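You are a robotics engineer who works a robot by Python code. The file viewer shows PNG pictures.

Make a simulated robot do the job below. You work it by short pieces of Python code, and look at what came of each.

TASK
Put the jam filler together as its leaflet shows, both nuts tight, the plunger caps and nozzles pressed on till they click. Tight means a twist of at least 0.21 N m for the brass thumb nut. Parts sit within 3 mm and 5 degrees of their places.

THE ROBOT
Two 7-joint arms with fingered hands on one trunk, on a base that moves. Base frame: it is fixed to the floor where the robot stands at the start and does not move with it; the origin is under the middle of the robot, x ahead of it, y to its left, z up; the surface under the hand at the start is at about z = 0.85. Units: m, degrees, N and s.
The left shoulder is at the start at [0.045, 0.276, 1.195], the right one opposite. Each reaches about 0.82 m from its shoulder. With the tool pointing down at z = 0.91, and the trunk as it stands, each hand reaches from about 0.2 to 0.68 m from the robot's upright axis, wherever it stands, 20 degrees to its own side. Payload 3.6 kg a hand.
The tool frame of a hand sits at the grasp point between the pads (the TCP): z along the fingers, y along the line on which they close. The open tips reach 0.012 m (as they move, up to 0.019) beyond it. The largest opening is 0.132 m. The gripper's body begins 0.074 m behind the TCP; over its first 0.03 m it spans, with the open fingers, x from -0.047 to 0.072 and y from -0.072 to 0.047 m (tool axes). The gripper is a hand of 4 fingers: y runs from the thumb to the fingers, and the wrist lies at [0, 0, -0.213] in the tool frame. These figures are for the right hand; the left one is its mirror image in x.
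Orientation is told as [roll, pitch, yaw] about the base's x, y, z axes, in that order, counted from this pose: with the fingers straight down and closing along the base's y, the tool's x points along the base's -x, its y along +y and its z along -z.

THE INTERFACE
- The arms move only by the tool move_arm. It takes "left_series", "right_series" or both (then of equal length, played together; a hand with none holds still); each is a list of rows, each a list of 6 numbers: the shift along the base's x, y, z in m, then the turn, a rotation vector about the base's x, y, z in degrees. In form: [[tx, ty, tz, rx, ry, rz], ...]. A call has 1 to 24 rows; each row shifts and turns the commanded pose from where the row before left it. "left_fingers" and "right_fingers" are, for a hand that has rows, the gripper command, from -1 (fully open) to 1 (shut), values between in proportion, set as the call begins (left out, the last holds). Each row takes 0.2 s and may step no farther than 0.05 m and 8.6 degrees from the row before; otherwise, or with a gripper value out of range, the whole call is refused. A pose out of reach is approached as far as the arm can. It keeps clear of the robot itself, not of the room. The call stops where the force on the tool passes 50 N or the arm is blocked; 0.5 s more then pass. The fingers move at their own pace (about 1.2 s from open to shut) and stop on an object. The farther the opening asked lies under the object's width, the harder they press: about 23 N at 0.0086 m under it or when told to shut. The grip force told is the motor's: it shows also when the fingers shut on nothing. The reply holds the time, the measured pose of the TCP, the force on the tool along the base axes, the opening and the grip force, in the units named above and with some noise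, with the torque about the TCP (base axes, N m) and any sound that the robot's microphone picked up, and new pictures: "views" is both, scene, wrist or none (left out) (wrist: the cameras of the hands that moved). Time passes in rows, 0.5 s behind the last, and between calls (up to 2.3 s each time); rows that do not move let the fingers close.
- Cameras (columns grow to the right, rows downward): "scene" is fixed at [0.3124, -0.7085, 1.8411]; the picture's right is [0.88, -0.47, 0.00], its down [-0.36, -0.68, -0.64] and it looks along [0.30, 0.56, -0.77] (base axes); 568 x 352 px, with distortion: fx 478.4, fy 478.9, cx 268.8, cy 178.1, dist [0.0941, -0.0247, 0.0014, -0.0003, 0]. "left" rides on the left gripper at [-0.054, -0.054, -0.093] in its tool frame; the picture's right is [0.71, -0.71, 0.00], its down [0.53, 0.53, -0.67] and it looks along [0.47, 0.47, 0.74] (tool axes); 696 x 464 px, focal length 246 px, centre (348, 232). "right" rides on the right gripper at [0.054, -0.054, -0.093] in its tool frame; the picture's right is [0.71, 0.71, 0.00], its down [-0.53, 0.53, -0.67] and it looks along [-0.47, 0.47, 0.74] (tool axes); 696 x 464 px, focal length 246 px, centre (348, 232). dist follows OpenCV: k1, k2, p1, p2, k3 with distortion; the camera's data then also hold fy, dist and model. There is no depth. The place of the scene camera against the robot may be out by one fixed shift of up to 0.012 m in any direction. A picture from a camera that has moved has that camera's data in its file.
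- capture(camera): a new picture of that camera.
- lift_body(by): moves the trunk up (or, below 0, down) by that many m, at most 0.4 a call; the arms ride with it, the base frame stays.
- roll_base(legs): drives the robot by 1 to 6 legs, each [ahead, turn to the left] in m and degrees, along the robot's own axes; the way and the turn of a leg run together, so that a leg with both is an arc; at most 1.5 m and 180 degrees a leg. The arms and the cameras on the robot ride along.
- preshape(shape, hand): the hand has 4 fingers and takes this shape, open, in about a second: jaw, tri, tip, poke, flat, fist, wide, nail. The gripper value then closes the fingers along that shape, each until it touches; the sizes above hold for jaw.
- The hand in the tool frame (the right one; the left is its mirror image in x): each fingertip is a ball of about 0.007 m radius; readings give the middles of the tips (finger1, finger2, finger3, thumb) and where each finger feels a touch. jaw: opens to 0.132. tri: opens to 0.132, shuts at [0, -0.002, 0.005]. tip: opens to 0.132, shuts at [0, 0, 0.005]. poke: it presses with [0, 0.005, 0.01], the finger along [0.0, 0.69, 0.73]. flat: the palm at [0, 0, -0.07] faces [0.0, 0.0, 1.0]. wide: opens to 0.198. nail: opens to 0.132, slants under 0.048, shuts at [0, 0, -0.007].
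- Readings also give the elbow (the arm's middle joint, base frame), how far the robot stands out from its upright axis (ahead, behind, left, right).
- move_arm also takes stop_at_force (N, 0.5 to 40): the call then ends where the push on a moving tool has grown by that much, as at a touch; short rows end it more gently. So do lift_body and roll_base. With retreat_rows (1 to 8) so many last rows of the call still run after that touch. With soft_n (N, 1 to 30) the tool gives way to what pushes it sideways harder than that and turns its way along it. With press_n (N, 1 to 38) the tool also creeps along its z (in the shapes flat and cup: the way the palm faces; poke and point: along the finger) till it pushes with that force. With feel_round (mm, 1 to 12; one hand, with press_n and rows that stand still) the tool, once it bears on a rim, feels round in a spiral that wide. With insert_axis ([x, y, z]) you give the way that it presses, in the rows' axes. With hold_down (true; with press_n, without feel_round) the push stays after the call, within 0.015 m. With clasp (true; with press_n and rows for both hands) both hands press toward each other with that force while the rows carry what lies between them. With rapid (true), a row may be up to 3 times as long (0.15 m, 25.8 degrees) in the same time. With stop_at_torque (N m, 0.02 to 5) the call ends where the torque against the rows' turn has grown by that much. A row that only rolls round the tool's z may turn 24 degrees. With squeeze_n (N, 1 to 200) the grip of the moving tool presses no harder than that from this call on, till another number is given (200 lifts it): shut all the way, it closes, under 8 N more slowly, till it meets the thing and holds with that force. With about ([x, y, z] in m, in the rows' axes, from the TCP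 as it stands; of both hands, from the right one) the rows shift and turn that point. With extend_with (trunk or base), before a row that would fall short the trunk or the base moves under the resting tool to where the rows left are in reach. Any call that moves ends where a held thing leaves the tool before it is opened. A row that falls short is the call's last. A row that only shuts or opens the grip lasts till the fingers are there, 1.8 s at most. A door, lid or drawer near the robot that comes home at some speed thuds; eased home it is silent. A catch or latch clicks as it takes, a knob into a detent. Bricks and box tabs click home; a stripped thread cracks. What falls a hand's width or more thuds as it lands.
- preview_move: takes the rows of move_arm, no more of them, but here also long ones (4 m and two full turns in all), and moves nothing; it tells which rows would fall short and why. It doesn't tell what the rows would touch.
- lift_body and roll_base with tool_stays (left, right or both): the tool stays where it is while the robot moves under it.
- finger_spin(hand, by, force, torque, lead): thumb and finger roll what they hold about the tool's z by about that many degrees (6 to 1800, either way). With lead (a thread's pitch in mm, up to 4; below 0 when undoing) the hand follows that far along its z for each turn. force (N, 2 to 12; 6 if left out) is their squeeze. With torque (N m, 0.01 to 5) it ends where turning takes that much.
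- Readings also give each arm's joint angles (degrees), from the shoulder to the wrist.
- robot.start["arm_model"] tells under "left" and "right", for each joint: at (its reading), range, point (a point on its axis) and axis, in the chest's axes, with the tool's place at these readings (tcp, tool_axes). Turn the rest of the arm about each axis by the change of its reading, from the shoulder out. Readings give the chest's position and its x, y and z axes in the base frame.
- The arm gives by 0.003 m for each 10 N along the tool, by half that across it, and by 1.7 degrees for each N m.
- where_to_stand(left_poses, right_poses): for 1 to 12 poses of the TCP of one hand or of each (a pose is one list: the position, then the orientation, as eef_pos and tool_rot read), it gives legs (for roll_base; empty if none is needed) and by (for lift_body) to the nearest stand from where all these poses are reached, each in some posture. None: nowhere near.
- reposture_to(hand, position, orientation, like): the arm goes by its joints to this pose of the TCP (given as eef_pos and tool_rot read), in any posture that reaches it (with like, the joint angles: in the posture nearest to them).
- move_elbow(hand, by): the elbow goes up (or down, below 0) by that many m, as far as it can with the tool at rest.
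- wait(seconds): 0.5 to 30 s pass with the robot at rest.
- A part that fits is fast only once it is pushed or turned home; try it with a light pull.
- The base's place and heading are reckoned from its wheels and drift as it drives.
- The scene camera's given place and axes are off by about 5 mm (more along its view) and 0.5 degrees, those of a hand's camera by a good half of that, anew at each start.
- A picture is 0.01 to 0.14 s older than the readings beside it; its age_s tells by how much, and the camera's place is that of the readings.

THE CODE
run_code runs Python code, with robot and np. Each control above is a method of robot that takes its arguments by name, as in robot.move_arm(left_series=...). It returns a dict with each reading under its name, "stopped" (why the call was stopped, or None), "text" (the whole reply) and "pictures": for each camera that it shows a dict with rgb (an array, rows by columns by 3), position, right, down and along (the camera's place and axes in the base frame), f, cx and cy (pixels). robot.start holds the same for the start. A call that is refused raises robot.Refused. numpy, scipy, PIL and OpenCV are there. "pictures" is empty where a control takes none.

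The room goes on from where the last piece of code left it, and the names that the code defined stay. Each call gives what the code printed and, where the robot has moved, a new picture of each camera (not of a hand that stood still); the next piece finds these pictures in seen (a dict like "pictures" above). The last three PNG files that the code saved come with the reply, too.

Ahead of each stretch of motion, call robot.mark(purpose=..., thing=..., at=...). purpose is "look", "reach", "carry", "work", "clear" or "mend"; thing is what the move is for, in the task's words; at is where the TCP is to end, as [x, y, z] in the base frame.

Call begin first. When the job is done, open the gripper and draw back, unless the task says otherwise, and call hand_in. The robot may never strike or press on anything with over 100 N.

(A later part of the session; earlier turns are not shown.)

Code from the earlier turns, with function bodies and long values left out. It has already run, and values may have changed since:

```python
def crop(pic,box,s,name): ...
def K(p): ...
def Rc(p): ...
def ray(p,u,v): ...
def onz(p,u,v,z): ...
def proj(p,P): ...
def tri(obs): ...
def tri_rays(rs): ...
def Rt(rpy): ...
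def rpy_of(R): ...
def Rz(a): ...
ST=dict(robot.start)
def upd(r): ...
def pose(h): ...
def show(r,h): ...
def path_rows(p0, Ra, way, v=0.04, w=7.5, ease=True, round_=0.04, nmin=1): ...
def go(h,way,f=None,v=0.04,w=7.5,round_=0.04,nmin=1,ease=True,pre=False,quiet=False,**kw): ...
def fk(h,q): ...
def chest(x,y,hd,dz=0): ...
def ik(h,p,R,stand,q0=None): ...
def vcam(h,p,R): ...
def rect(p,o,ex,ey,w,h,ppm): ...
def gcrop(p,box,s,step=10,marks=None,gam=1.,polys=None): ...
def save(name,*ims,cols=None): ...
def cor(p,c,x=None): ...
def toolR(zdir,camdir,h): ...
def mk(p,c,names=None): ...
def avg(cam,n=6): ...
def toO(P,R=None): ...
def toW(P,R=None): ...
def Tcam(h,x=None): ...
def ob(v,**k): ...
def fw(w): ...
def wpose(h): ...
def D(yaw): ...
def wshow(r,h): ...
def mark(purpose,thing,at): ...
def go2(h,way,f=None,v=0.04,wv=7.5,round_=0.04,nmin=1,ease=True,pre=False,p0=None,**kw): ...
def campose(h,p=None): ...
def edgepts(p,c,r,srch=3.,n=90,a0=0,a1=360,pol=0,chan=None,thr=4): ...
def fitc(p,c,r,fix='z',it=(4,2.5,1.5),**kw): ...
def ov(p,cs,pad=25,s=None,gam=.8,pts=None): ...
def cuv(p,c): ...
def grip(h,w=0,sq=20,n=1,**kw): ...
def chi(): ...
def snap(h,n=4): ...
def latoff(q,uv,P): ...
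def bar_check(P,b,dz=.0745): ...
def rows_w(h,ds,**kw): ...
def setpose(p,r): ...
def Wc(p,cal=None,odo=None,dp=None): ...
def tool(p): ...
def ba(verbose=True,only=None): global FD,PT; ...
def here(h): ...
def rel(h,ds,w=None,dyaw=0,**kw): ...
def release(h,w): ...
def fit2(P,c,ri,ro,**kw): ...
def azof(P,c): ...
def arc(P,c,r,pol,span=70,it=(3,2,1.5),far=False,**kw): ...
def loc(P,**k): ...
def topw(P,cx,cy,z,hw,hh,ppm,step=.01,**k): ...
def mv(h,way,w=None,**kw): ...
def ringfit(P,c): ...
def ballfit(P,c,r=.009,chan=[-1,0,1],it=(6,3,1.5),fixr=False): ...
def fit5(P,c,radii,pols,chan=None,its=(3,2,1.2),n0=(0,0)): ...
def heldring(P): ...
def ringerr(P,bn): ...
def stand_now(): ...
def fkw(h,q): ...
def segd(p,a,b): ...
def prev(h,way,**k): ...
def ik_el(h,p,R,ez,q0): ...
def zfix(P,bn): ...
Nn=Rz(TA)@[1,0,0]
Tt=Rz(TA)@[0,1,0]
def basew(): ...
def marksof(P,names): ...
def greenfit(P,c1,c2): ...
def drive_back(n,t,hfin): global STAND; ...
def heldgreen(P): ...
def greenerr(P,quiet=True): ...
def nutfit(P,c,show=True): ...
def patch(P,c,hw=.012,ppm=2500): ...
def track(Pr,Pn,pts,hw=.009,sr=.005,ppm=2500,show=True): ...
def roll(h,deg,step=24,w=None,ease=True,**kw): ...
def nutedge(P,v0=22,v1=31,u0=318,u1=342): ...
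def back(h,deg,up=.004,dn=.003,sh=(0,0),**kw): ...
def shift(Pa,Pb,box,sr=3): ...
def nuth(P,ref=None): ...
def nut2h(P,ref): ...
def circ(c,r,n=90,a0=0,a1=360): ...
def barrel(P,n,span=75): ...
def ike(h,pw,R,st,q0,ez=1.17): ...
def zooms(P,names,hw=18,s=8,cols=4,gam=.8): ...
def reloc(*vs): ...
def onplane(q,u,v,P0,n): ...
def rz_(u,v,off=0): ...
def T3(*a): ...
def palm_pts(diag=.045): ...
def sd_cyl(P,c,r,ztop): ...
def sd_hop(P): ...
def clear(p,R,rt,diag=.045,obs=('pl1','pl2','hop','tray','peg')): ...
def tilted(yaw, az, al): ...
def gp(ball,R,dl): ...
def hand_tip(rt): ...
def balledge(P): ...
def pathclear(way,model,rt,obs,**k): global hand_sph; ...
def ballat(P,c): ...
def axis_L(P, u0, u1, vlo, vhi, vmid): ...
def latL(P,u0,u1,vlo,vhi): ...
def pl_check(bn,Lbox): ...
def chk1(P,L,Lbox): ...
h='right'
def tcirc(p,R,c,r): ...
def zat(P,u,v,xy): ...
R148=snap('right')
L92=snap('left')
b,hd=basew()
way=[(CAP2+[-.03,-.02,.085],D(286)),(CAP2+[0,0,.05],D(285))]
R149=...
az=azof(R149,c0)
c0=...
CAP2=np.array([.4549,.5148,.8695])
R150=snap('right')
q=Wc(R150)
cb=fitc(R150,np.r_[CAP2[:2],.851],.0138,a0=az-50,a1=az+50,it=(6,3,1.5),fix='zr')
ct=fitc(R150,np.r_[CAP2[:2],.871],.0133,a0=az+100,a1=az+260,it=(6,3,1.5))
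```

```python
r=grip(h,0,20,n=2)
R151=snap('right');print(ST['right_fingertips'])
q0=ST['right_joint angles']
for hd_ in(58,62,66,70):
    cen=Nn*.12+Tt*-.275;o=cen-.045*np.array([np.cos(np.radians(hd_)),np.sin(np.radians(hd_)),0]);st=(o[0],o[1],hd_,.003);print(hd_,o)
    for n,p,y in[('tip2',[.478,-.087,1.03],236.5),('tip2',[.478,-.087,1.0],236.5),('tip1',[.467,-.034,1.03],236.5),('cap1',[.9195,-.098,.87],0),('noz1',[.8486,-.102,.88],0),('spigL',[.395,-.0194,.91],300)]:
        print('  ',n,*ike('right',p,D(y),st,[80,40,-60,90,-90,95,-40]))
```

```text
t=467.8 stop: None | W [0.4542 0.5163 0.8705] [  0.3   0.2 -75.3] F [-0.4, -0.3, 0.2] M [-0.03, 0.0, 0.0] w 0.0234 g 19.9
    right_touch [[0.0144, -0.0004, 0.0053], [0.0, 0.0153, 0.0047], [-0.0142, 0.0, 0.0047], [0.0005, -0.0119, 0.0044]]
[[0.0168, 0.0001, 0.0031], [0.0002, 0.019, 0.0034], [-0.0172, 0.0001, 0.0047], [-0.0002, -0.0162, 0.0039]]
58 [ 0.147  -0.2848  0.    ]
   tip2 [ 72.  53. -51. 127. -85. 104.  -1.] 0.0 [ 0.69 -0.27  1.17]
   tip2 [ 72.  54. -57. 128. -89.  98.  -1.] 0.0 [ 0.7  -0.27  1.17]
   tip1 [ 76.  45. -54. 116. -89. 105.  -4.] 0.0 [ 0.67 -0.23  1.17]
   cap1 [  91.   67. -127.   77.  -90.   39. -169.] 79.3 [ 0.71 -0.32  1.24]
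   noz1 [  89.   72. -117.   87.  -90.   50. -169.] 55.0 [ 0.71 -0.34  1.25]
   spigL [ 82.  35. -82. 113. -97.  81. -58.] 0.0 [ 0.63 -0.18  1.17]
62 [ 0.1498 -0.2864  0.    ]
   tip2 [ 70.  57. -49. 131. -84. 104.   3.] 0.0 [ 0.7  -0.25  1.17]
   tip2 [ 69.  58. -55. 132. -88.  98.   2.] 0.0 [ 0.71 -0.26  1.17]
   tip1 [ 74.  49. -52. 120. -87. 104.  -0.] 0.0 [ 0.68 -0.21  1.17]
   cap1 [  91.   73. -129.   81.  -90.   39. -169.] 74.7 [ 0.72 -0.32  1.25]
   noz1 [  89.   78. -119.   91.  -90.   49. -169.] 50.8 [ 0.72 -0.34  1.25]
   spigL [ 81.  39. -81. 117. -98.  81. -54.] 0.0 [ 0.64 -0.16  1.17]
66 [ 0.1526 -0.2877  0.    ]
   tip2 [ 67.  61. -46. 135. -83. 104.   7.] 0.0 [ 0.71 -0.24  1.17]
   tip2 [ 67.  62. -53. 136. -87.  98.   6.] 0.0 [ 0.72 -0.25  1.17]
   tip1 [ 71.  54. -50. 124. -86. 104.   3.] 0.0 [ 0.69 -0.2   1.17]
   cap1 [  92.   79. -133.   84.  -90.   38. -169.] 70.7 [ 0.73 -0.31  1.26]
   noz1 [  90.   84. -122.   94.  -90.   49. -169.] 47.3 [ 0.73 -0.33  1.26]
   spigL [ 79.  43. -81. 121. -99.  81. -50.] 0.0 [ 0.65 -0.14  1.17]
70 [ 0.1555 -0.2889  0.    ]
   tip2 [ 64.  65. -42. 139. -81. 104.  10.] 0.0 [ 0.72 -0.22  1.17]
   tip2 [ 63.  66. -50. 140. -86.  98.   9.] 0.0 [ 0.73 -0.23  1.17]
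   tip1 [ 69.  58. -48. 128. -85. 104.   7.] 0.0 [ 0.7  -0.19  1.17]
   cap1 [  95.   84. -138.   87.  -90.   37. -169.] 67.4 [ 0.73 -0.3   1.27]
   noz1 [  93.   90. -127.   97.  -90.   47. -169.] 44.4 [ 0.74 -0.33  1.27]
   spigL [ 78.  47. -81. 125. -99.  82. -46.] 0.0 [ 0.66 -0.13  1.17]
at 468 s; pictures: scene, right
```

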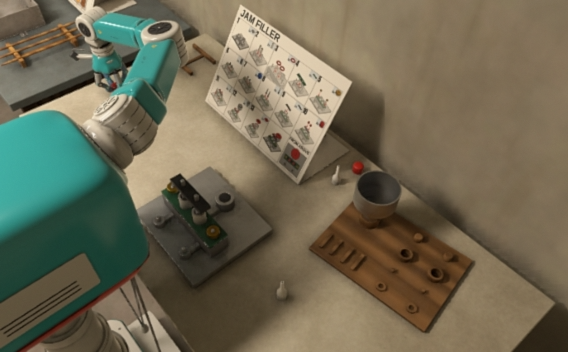

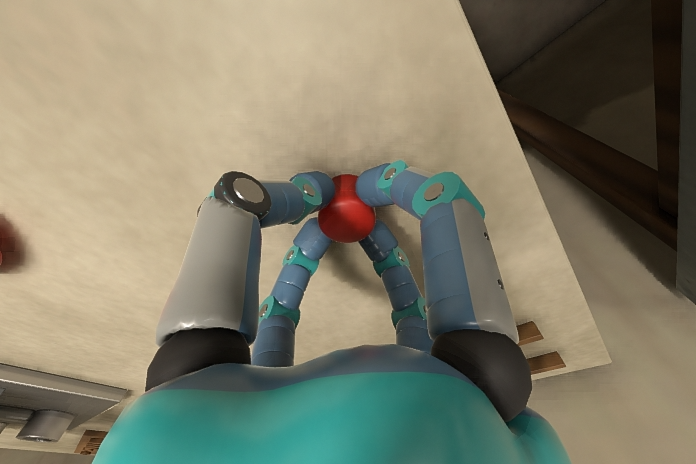

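```python
b,hd=basew()
pc=b+Rz(hd)@[.3157,-.2156,0];pc[2]=1.046;yc=hd+165-66;print(pc,yc)
p,R=toW(*here(h))
way=[(p+[0,0,.05],D(280)),(pc*.5+p*.5+[0,0,.04],D(243)),(pc,D(yc))]
if mv(h,way,pre=True):
    mark('carry','red plunger cap',np.array([.478,-.087,1.03]))
    r=mv(h,way);print(ST['right_joint angles'],ST['right_elbow'])
```

```text
[0.2644 0.2481 1.046 ] 200.87072682500934
13 rows; every row is in reach
t=470.9 stop: None | W [0.2658 0.2496 1.0468] [  -0.1   -0.1 -159.1] F [0.5, -0.3, 0.1] M [-0.02, 0.01, -0.03] w 0.0234 g 20.3
    right_touch [[0.014, -0.0001, 0.006], [-0.0001, 0.0147, 0.0036], [-0.0137, 0.0004, 0.0044], [0.0004, -0.0119, 0.0043]]
[82.6, 68.1, -61.3, 134.8, -76.5, 92.1, 76.1] [0.5419, 0.2765, 1.2435]
at 471 s; pictures: scene, right
```

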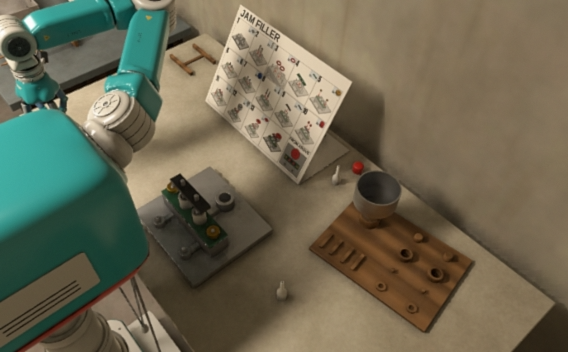

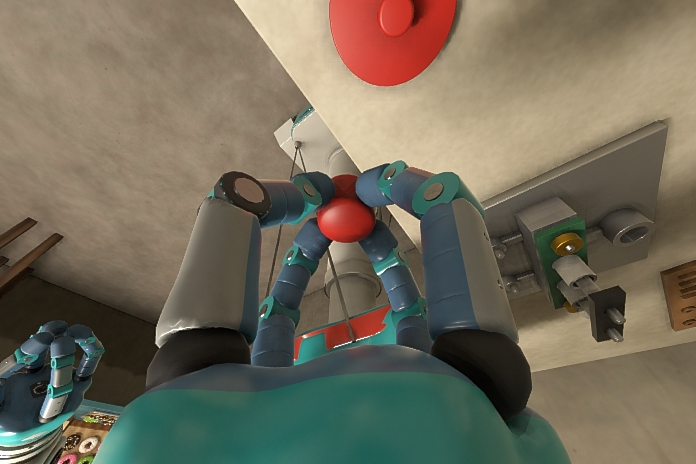

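```python
r=drive_back(.115,-.338,66.)
wshow(r,h)
R152=snap('right');L93=snap('left')
save('a.png',*zooms(R152,['studL','spigL','sock','studR','spigR','pFL'],hw=24,s=6),*zooms(L93,['studL','spigL','sock','pFL'],hw=24,s=6),cols=4)
```

```text
[[-0.2106613338989703, 8.916414028079458], [0, -43.908961620675264]]
None [0.1708, -0.3052, 69.7]
[ 0.1546 -0.3059  0.    ] 66.67072682500931 0.09254333592033738 -0.3300203789257602
t=475.2 stop: None | W [ 0.4779 -0.0987  1.0471] [ -0.1  -0.2 165.9] F [-1.0, 0.3, -0.5] M [-0.01, -0.01, -0.01] w 0.0236 g 20.5
    right_touch [[0.0135, -0.0003, 0.0051], [-0.0002, 0.0157, 0.0038], [-0.0141, 0.0001, 0.0044], [0.0001, -0.0119, 0.0039]]
at 475 s; pictures: scene, right, left, a.png
```

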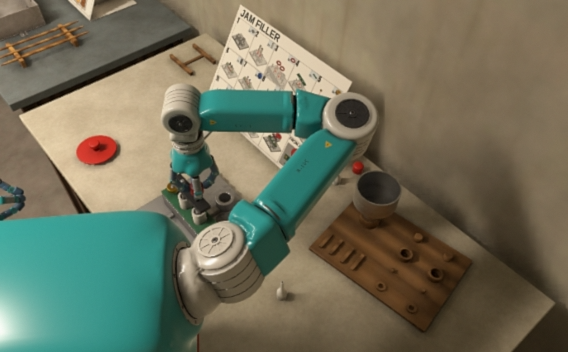

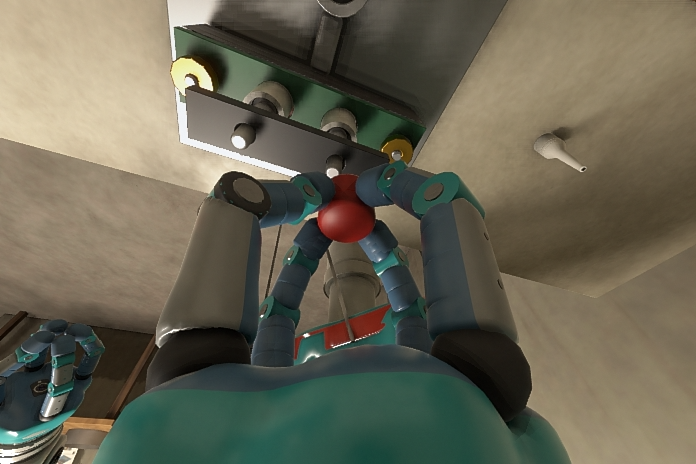

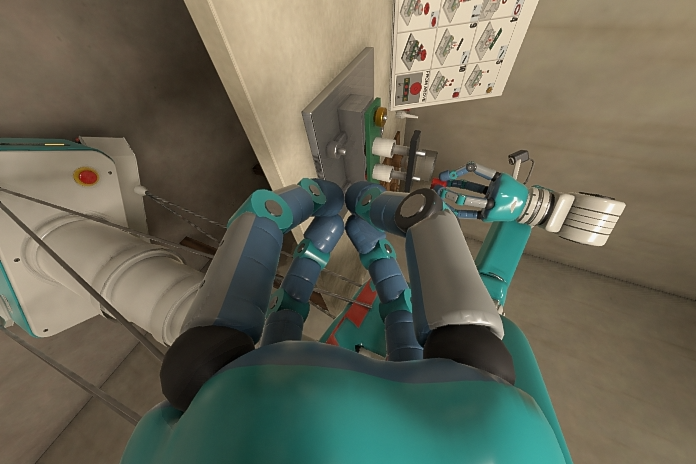

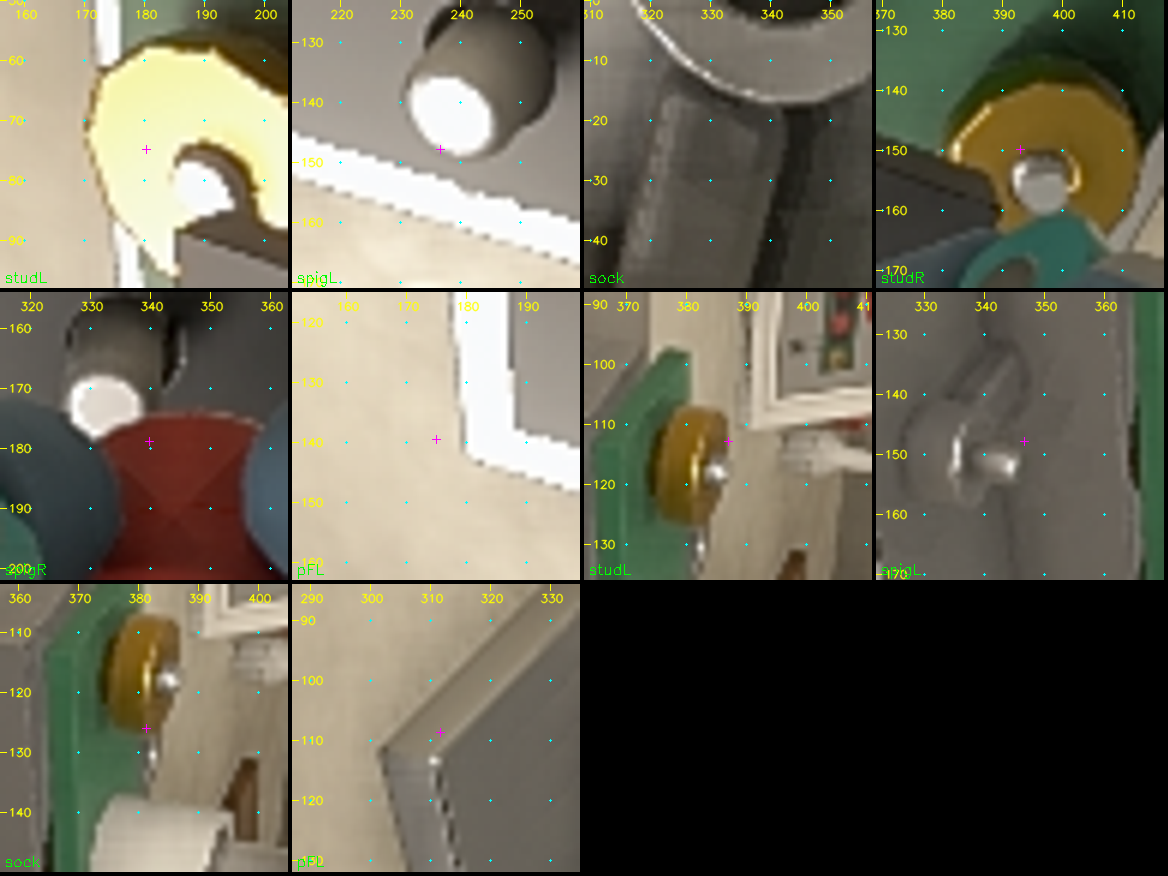

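```python
reloc((R152,dict(studL=(189.3,81.5),studR=(396.2,156.5),pFL=(180,142.3),noz2=(583.5,169.5))),(L93,dict(studL=(385.7,118),spigL=(344.5,151.8),pFL=(311,113.3))))
b,hd=basew();print(b,hd,b@Nn,b@Tt)
q=Wc(R152);p,R=tool(R152);print(p,rpy_of(R))
t1=onz(q,238.3,142.6,1.004);t2=onz(q,332.6,173.3,1.004);print(t1,t2)
az=azof(R152,p)
ct=fitc(R152,p+[0,0,.001],.0132,a0=az+115,a1=az+245,it=(3,2,1.5),fix='zr');cb=fitc(R152,p+[0,0,-.019],.0138,a0=az-28,a1=az+28,it=(3,2,1.5),fix='zr');print(ct,cb)
ql=Wc(L93)
save('a.png',gcrop(R152,(295,150,395,260),7,10,gam=.7,polys=[proj(q,circ(c[0],c[1])) for c in(cb,ct)]),gcrop(L93,(395,140,465,205),9,10,gam=.7,marks=proj(ql,np.array([t1,t2])),polys=[proj(ql,circ(c[0],c[1])) for c in(cb,ct)]))
print(shift(R151,R152,(325,225,368,247)),shift(R151,R152,(333,170,358,182)))
```

```text
odo [ 0.0001  0.0079 -0.0529] -> [ 0.0017  0.0083 -0.0398] -2.2789934226337545
[-0.5 -0.2 -0.4] {'studL': [0.1, 0.1], 'studR': [0.7, 0.2], 'pFL': [-0.4, 0.1], 'noz2': [-0.5, -0.4]}
[0.5 0.2 1.1] {'studL': [-0.1, -0.3], 'spigL': [1.0, 0.2], 'pFL': [-0.1, 0.0]}
[ 0.1602 -0.3035  0.    ] 67.42100657736624 0.09857137522198971 -0.328722956139467
[ 0.48   -0.0924  1.0465] [ -0.0546  -0.1477 166.6441]
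[ 0.4664 -0.0327  1.004 ] [ 0.477  -0.0857  1.004 ]
(array([ 0.4796, -0.0939,  1.0475]), 0.0132, 90, 0.06) (array([ 0.4798, -0.0934,  1.0275]), 0.0138, 88, 0.1)
(array([-3.,  1.]), 0.339) (array([-3.  ,  1.25]), 0.429)
at 475 s; pictures: a.png
```

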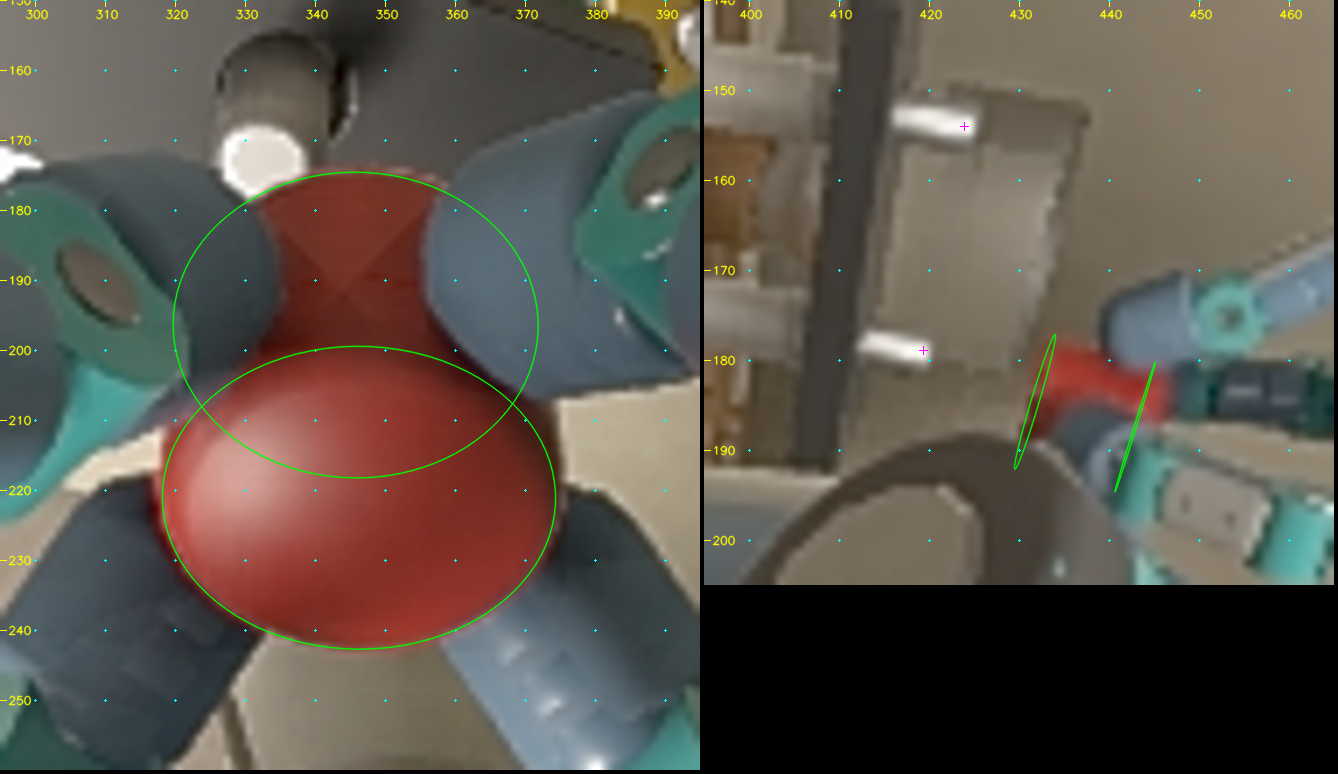

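```python
cb_t=R.T@(cb[0]-p);ct_t=R.T@(ct[0]-p);print(cb_t,ct_t)
T2=t2.copy();T1=t1.copy()
d=T2+[0,0,.005]-cb[0];print(d)
mark('carry','red plunger cap',T2+[0,0,.007])
r=rows_w(h,[[d[0]*.5,d[1]*.5,d[2]*.2],[d[0]*.4,d[1]*.4,d[2]*.45],[0,0,d[2]*.3]])
R153=snap('right');L94=snap('left')
q=Wc(R153);p,R=tool(R153);ql=Wc(L94);print(p,p+R@cb_t)
save('a.png',gcrop(R153,(190,130,400,260),5,10,gam=.7,marks=proj(q,np.array([T1,T2])),polys=[proj(q,circ(T1,.004))]),gcrop(L94,(395,140,465,205),9,10,gam=.7,marks=proj(ql,np.array([T1,T2])),polys=[proj(ql,circ(p+R@cb_t,.0138))]),cols=1)
```

```text
[0.0001 0.001  0.019 ] [-0.0001  0.0015 -0.001 ]
[-0.0027  0.0077 -0.0185]
t=476.3 stop: None | W [ 0.478  -0.0859  1.0286] [ -0.1  -0.2 166.6] F [-0.5, -0.4, 0.9] M [0.01, -0.04, 0.02] w 0.0237 g 20.1
    right_touch [[0.0141, -0.0002, 0.005], [0.0001, 0.0148, 0.0042], [-0.0142, -0.0001, 0.0051], [-0.0002, -0.012, 0.004]]
[ 0.4787 -0.0856  1.0279] [ 0.4785 -0.0866  1.0089]
at 476 s; pictures: scene, right, a.png
```

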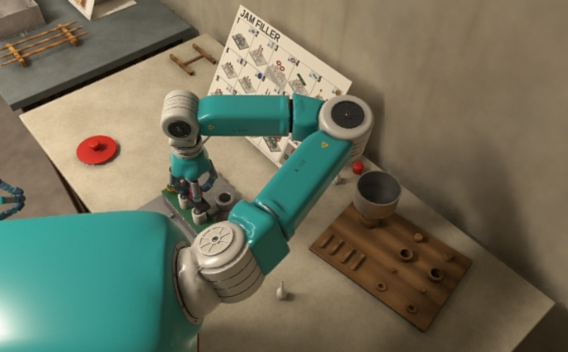

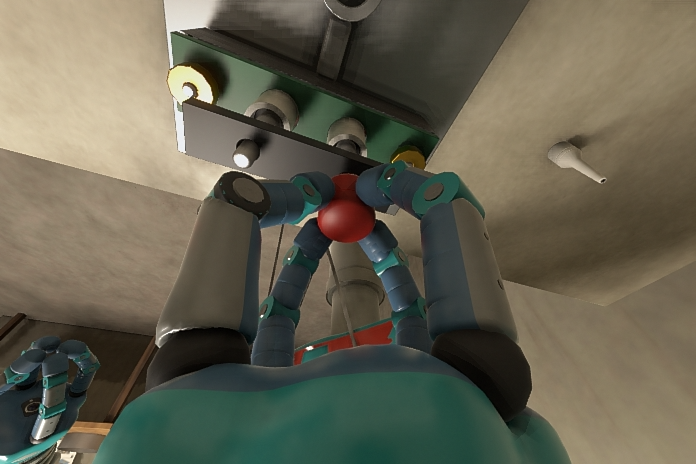

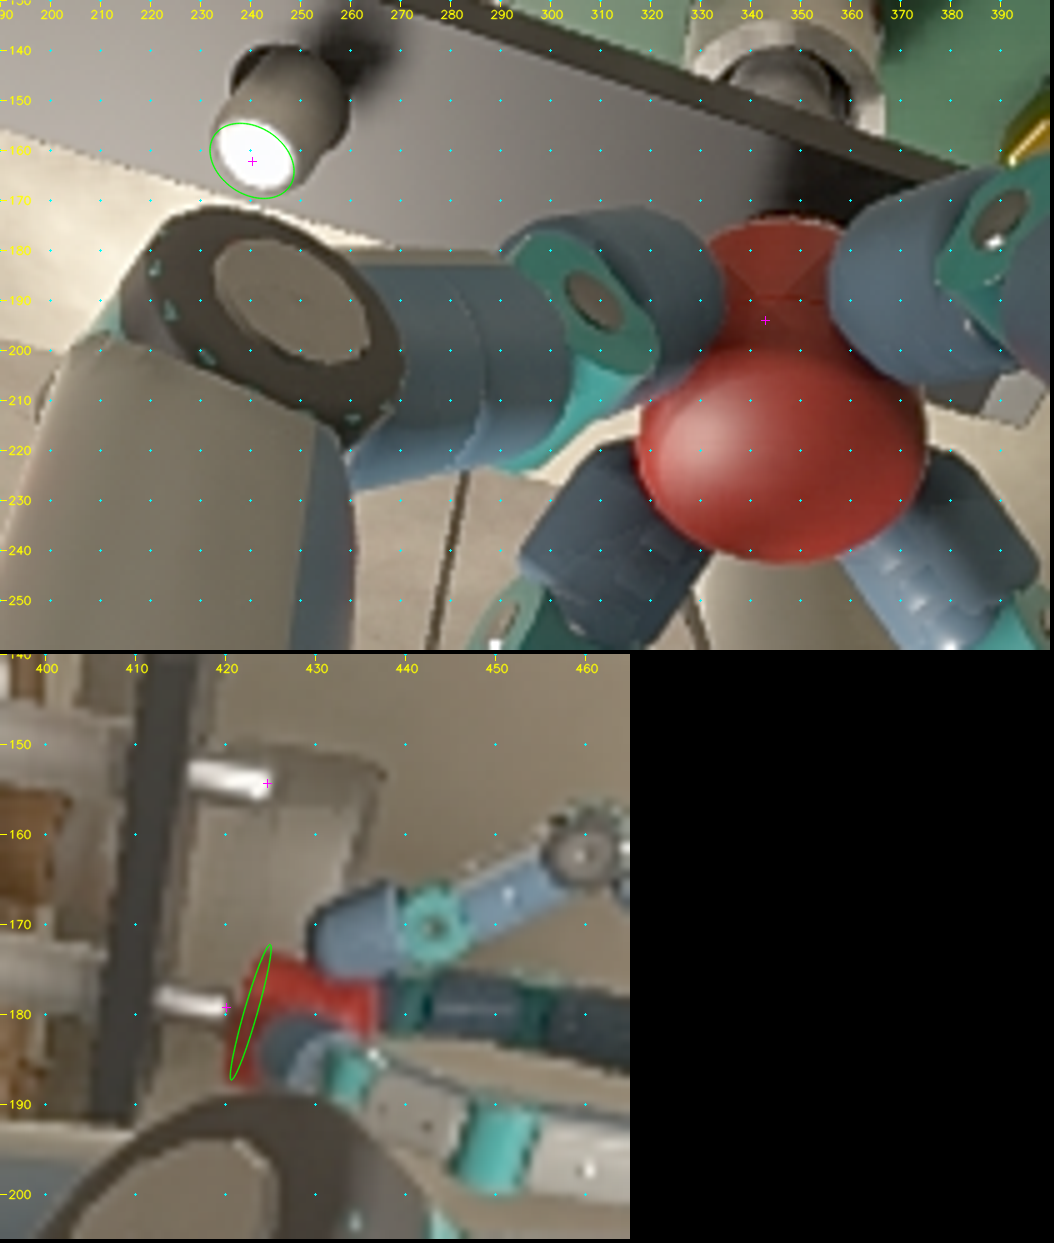

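```python
t1n=onz(q,241,161.3,1.004);t2n=t1n+T2-T1;cbn=p+R@cb_t;d=t2n-cbn;print(t1n,t2n,cbn,d)
r=rows_w(h,[[d[0]*.85,d[1]*.85,-.001],[0,0,-.003],[0,0,-.003],[0,0,-.003],[0,0,-.003],[0,0,-.003]],stop_at_force=3)
R154=snap('right');L95=snap('left')
q=Wc(R154);p,R=tool(R154);ql=Wc(L95);print(p,p+R@cb_t)
save('a.png',gcrop(R154,(190,130,400,260),5,10,gam=.7,marks=proj(q,np.array([T1,T2])),polys=[proj(q,circ(T1,.004))]),gcrop(L95,(385,135,455,200),9,10,gam=.7,marks=proj(ql,np.array([T1,T2]))),gcrop(L94,(385,135,435,200),9,10,gam=.7),cols=2)
```

```text
[ 0.4671 -0.0328  1.004 ] [ 0.4777 -0.0858  1.004 ] [ 0.4785 -0.0866  1.0089] [-0.0007  0.0008 -0.0049]
t=477.8 stop: None | W [ 0.4797 -0.0847  1.0145] [ -0.1  -0.2 166.6] F [-0.2, -0.3, 0.4] M [-0.03, 0.02, 0.01] w 0.0237 g 20.0
    right_touch [[0.0142, 0.0, 0.0049], [-0.0006, 0.0153, 0.0039], [-0.0135, -0.0003, 0.0053], [0.0, -0.0129, 0.0039]]
[ 0.48   -0.0847  1.0138] [ 0.4797 -0.0857  0.9948]
at 478 s; pictures: scene, right, a.png
```

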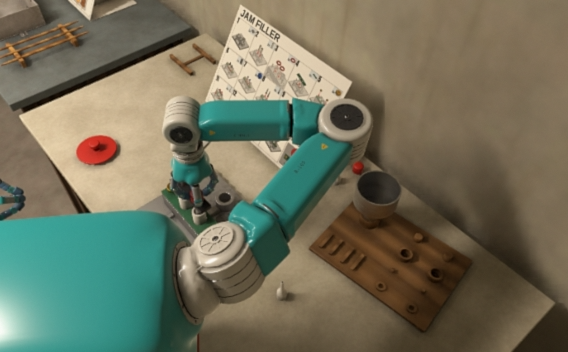

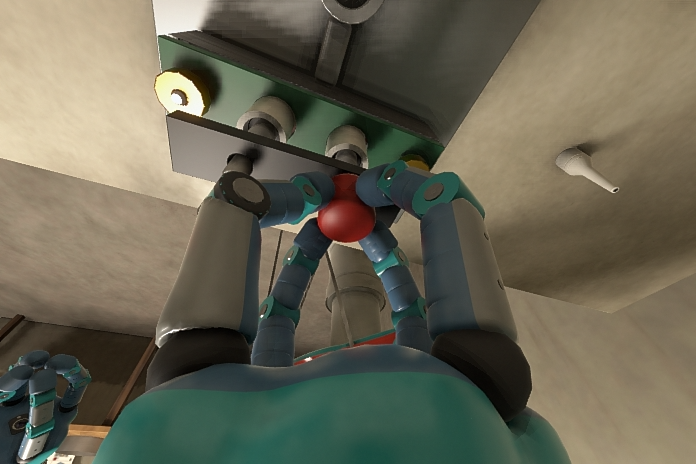

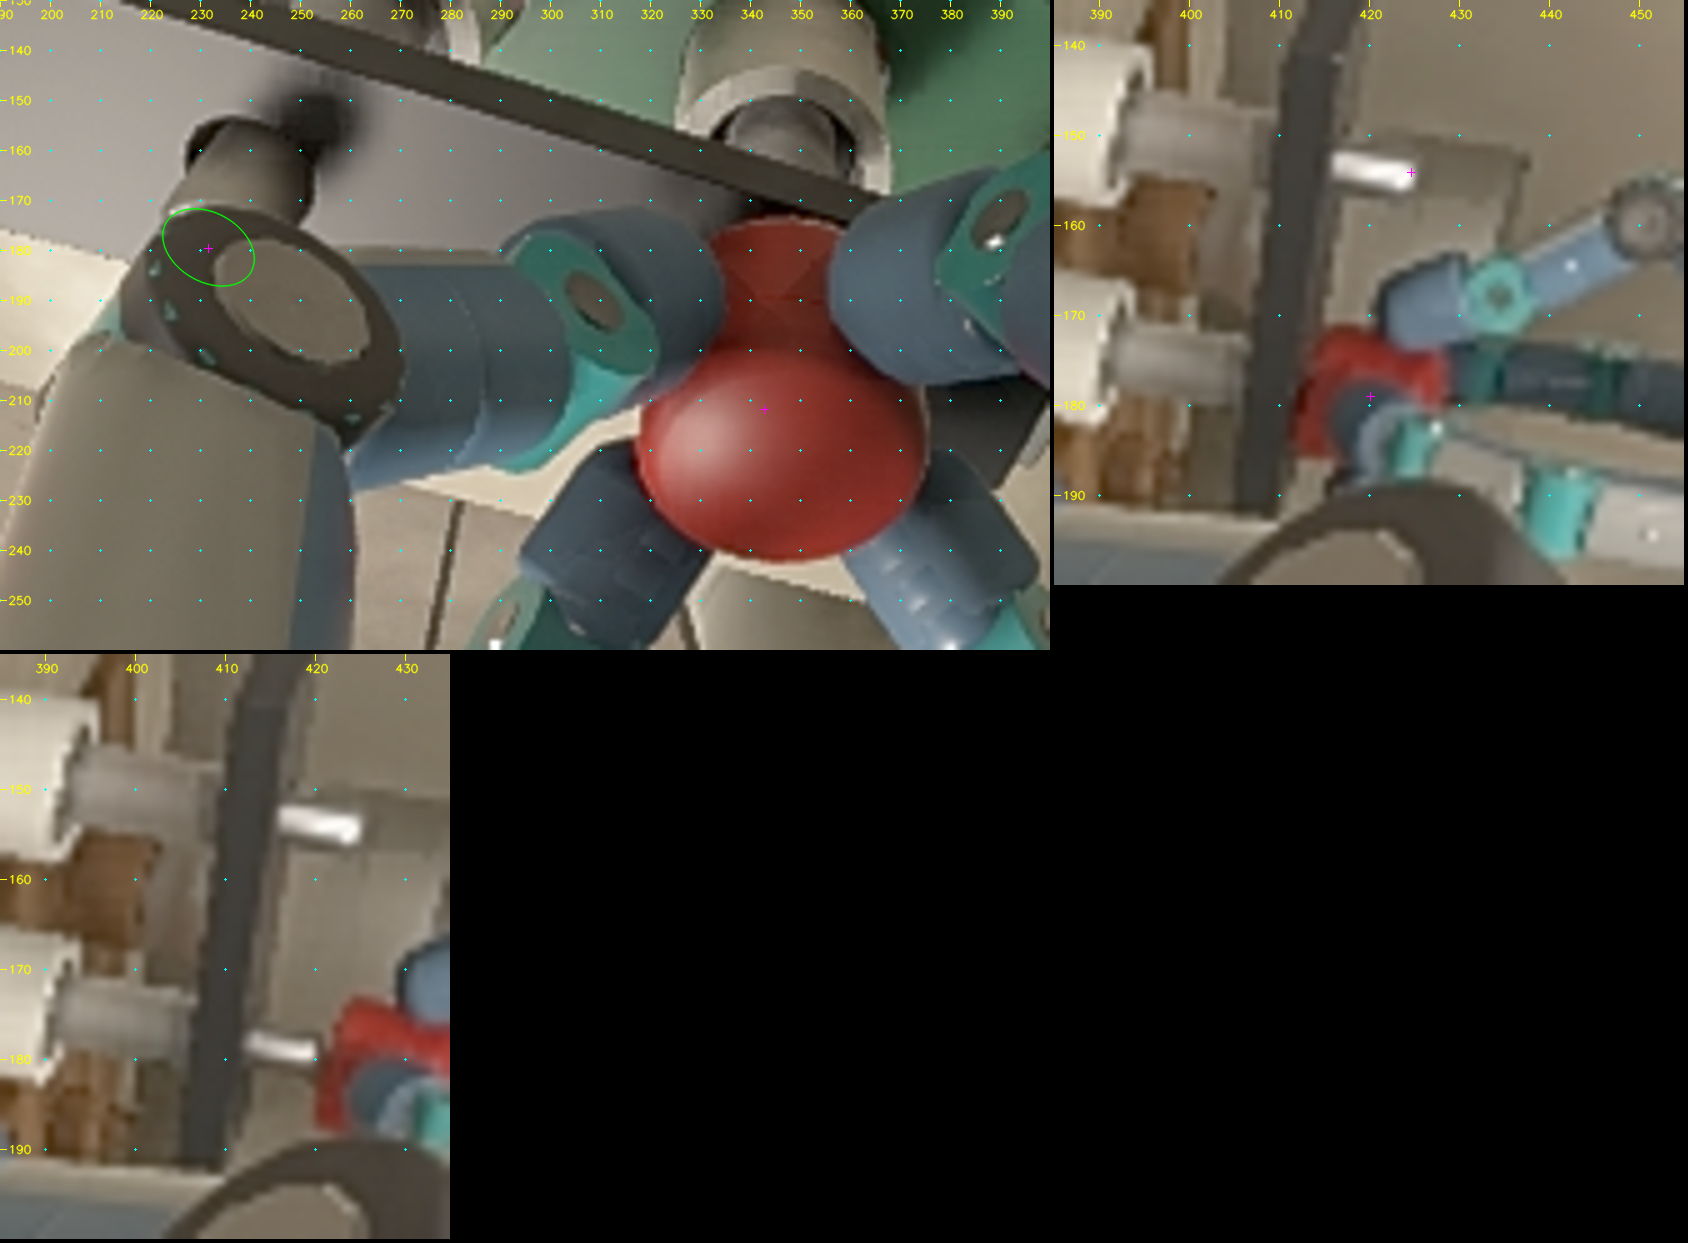

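```python
mark('work','red plunger cap',T2+[0,0,.005])
r=rows_w(h,[[-.0024,-.001,-.001]]+[[0,0,-.0015]]*6,stop_at_force=18)
print(r['text'])
R155=snap('right');L96=snap('left')
save('a.png',gcrop(R155,(190,130,400,260),4,10,gam=.7),gcrop(L96,(385,135,455,200),9,10,gam=.7),cols=2)
```

```text
t=479.7 stop: None | W [ 0.4743 -0.0854  1.0079] [ -0.4   0.1 166.5] F [0.9, 0.7, 15.5] M [-0.02, -0.12, -0.01] w 0.0247 g 20.5
   > heard: snap
    right_touch [[0.0138, -0.0005, 0.0037], [-0.0003, 0.0146, 0.002], [-0.0132, -0.0002, 0.0037], [-0.0001, -0.0123, 0.0033]]
clock: 479.7
left_eef_pos: [0.1405, 0.074, 1.0121]
left_tool_rot: [-56.5, 39.9, 113.8]
left_ft_force: [-0.9, 0.4, -0.9]
left_moment: [0.03, 0.03, 0.02]
left_gripper_width: 0.0058
left_grip_force: 0.0
left_shape: jaw
left_fingertips: [[-0.0106, 0.0008, 0.0053], [-0.0001, 0.0108, 0.0053], [0.0101, -0.0002, 0.0045], [0.0002, -0.0101, 0.0061]]
left_joint angles: [71.8, 90.8, -94.7, 141.9, -107.8, -0.9, 47.1]
left_elbow: [-0.3078, 0.0366, 1.2388]
right_eef_pos: [0.4759, -0.0748, 1.0079]
right_tool_rot: [-0.4, 0.1, 168.8]
right_ft_force: [0.9, 0.7, 15.5]
right_moment: [-0.02, -0.12, -0.01]
right_gripper_width: 0.0247
right_grip_force: 20.5
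right_shape: jaw
right_fingertips: [[0.0168, 0.0001, 0.0031], [0.0, 0.0179, 0.0027], [-0.0166, 0.0, 0.0042], [-0.0002, -0.0162, 0.0039]]
right_touch: [[0.0138, -0.0005, 0.0037], [-0.0003, 0.0146, 0.002], [-0.0132, -0.0002, 0.0037], [-0.0001, -0.0123, 0.0033]]
right_joint angles: [78.5, 65.1, -64.7, 134.9, -84.0, 90.0, 77.3]
right_elbow: [0.73, -0.2199, 1.2187]
right joints allow a turn about the tool's z of: [90.0, -250.0]
trunk travel left (down, up): [-0.454, 0.222]
robot x, y, heading: [0.1708, -0.3052, 69.7]
stands out: [0.407, 0.261, 0.642, 0.554]
chest position: [0.1726, -0.2988, 1.176]
chest axes: [[0.3471, 0.9376, -0.02], [-0.9378, 0.3472, -0.0003], [0.0067, 0.0189, 0.9998]]
heard: snap
at 480 s; pictures: scene, right, a.png
```

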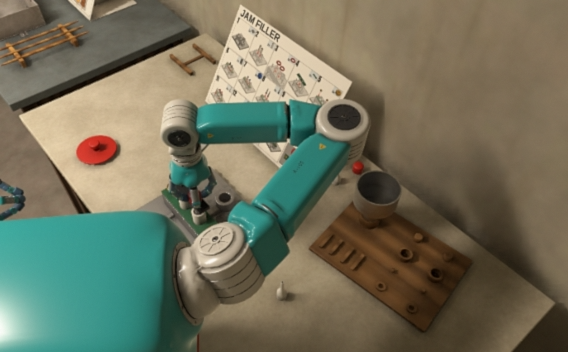

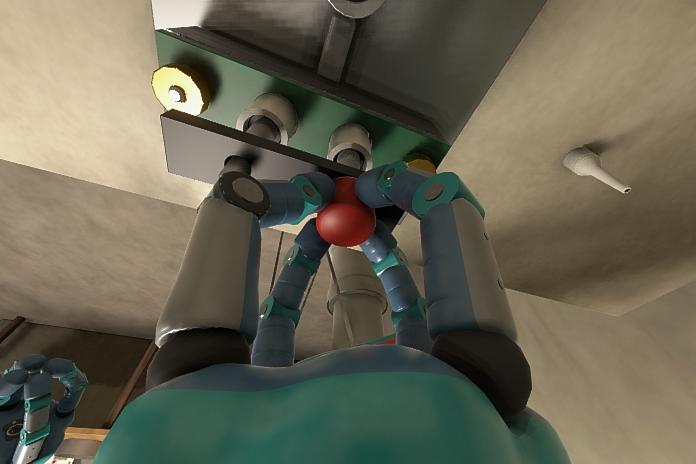

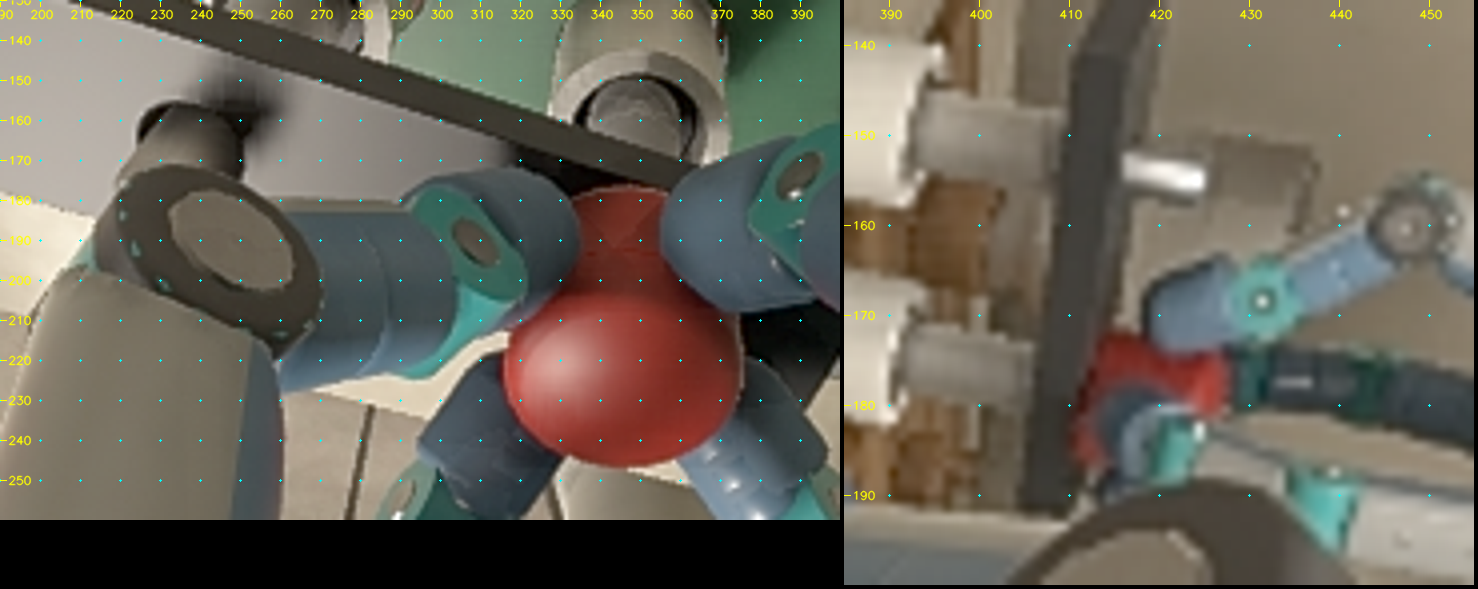

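```python
r=rows_w(h,[[0.0005,0,-0+.0025],[0.0005,0,.0025],[0,0,.0025]])
R156=snap('right');L97=snap('left')
print(shift(L96,L97,(402,176,416,193)),shift(L96,L97,(406,135,420,150)))
save('a.png',gcrop(L96,(385,135,445,200),9,10,gam=.7),gcrop(L97,(385,135,445,200),9,10,gam=.7),gcrop(R156,(300,130,400,260),4,10,gam=.7))
```

```text
t=480.8 stop: None | W [ 0.4768 -0.0871  1.0095] [  0.   -0.1 166.6] F [0.9, 0.7, -2.1] M [0.02, -0.06, -0.01] w 0.0243 g 19.8
    right_touch [[0.0136, 0.0003, 0.0036], [-0.0001, 0.0157, 0.0014], [-0.0144, -0.0002, 0.0035], [-0.0003, -0.013, 0.0027]]
(array([0.75 , 0.125]), 0.876) (array([0.  , 0.25]), 0.962)
at 481 s; pictures: scene, a.png
```

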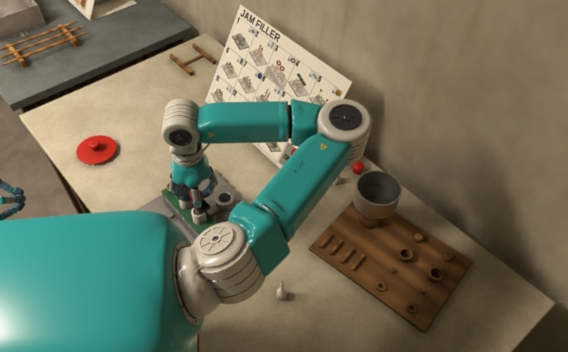

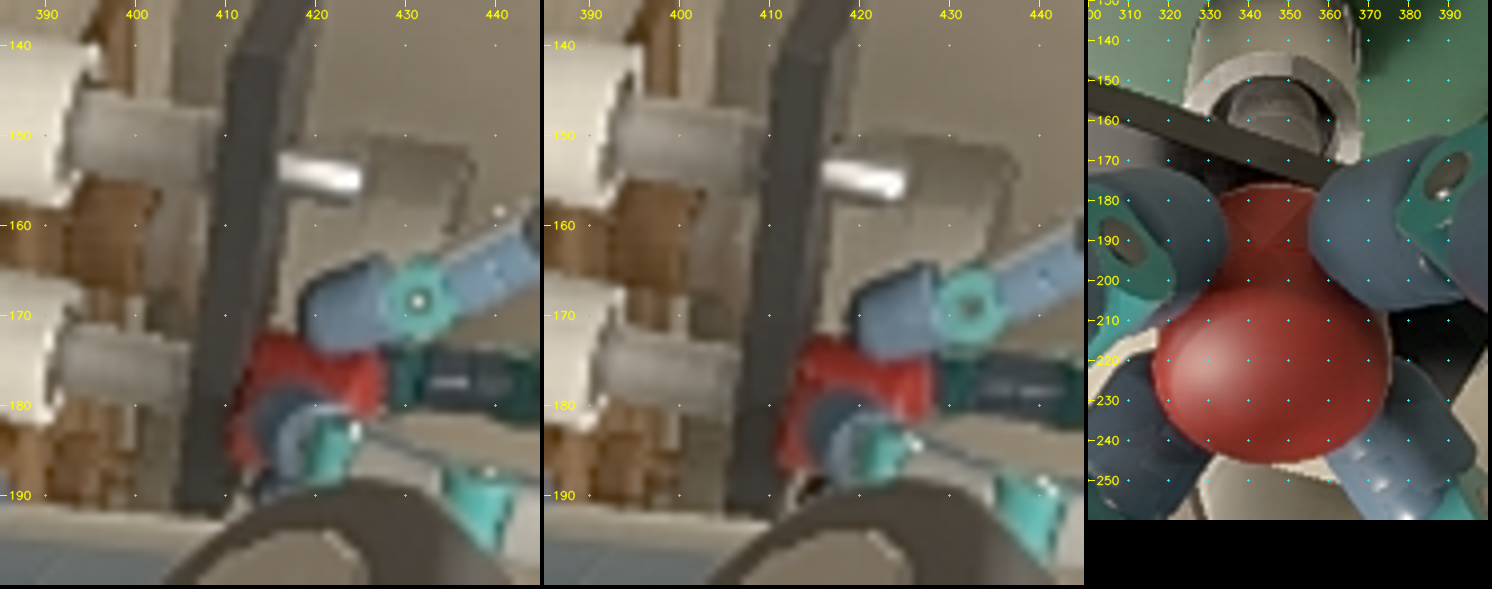

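```python
for P in(L95,L96,L97): print(shift(L94,P,(400,170,411,193)),shift(L94,P,(406,135,416,150)))
r=upd(robot.wait(seconds=.5));print(r['right_mean force'] if 'right_mean force' in r else r['text'])
p,R=tool(R156);print(p,p+R@cb_t)
```

```text
(array([ 0.125, -0.125]), 0.961) (array([0., 0.]), 0.988)
(array([-0.125,  0.   ]), 0.899) (array([-0.125,  0.125]), 0.979)
(array([0.125, 0.25 ]), 0.86) (array([0.   , 0.375]), 0.976)
[0.5, 0.2, -1.44]
[ 0.4769 -0.0863  1.0092] [ 0.4767 -0.0873  0.9902]
at 481 s; pictures: scene
```

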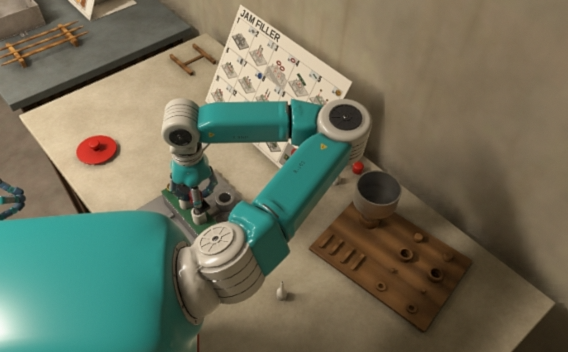

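```python
p,R=toW(*here(h))
mark('clear','red plunger cap',p+[0,0,.035])
r=release(h,.040)
r=rows_w(h,[[0,0,.008],[0,0,.017],[0,0,.010]])
R157=snap('right');L98=snap('left');S2=avg('scene')
save('a.png',gcrop(L98,(380,0,660,260),4,20,gam=.8))
save('b.png',gcrop(S2,(140,40,420,240),4,20,gam=.8))
save('c.png',gcrop(R157,(170,40,430,260),4,20,gam=.7))
print(ST['right_joint angles'],toW(ST['right_elbow']))
```

```text
t=482.4 stop: None | W [ 0.4769 -0.0869  1.0105] [  0.1  -0.1 166.6] F [-0.8, -0.2, -0.1] M [-0.02, 0.01, 0.0] w 0.0407 g 0.2
t=483.5 stop: None | W [ 0.4772 -0.0866  1.0448] [  0.1  -0.1 166.5] F [-0.2, 0.0, -0.1] M [0.01, 0.01, 0.0] w 0.0413 g 0.1
[82.2, 66.7, -61.1, 133.9, -77.2, 92.6, 76.4] [ 0.7211 -0.2472  1.2353]
at 483 s; pictures: scene, right, a.png, b.png, c.png
```

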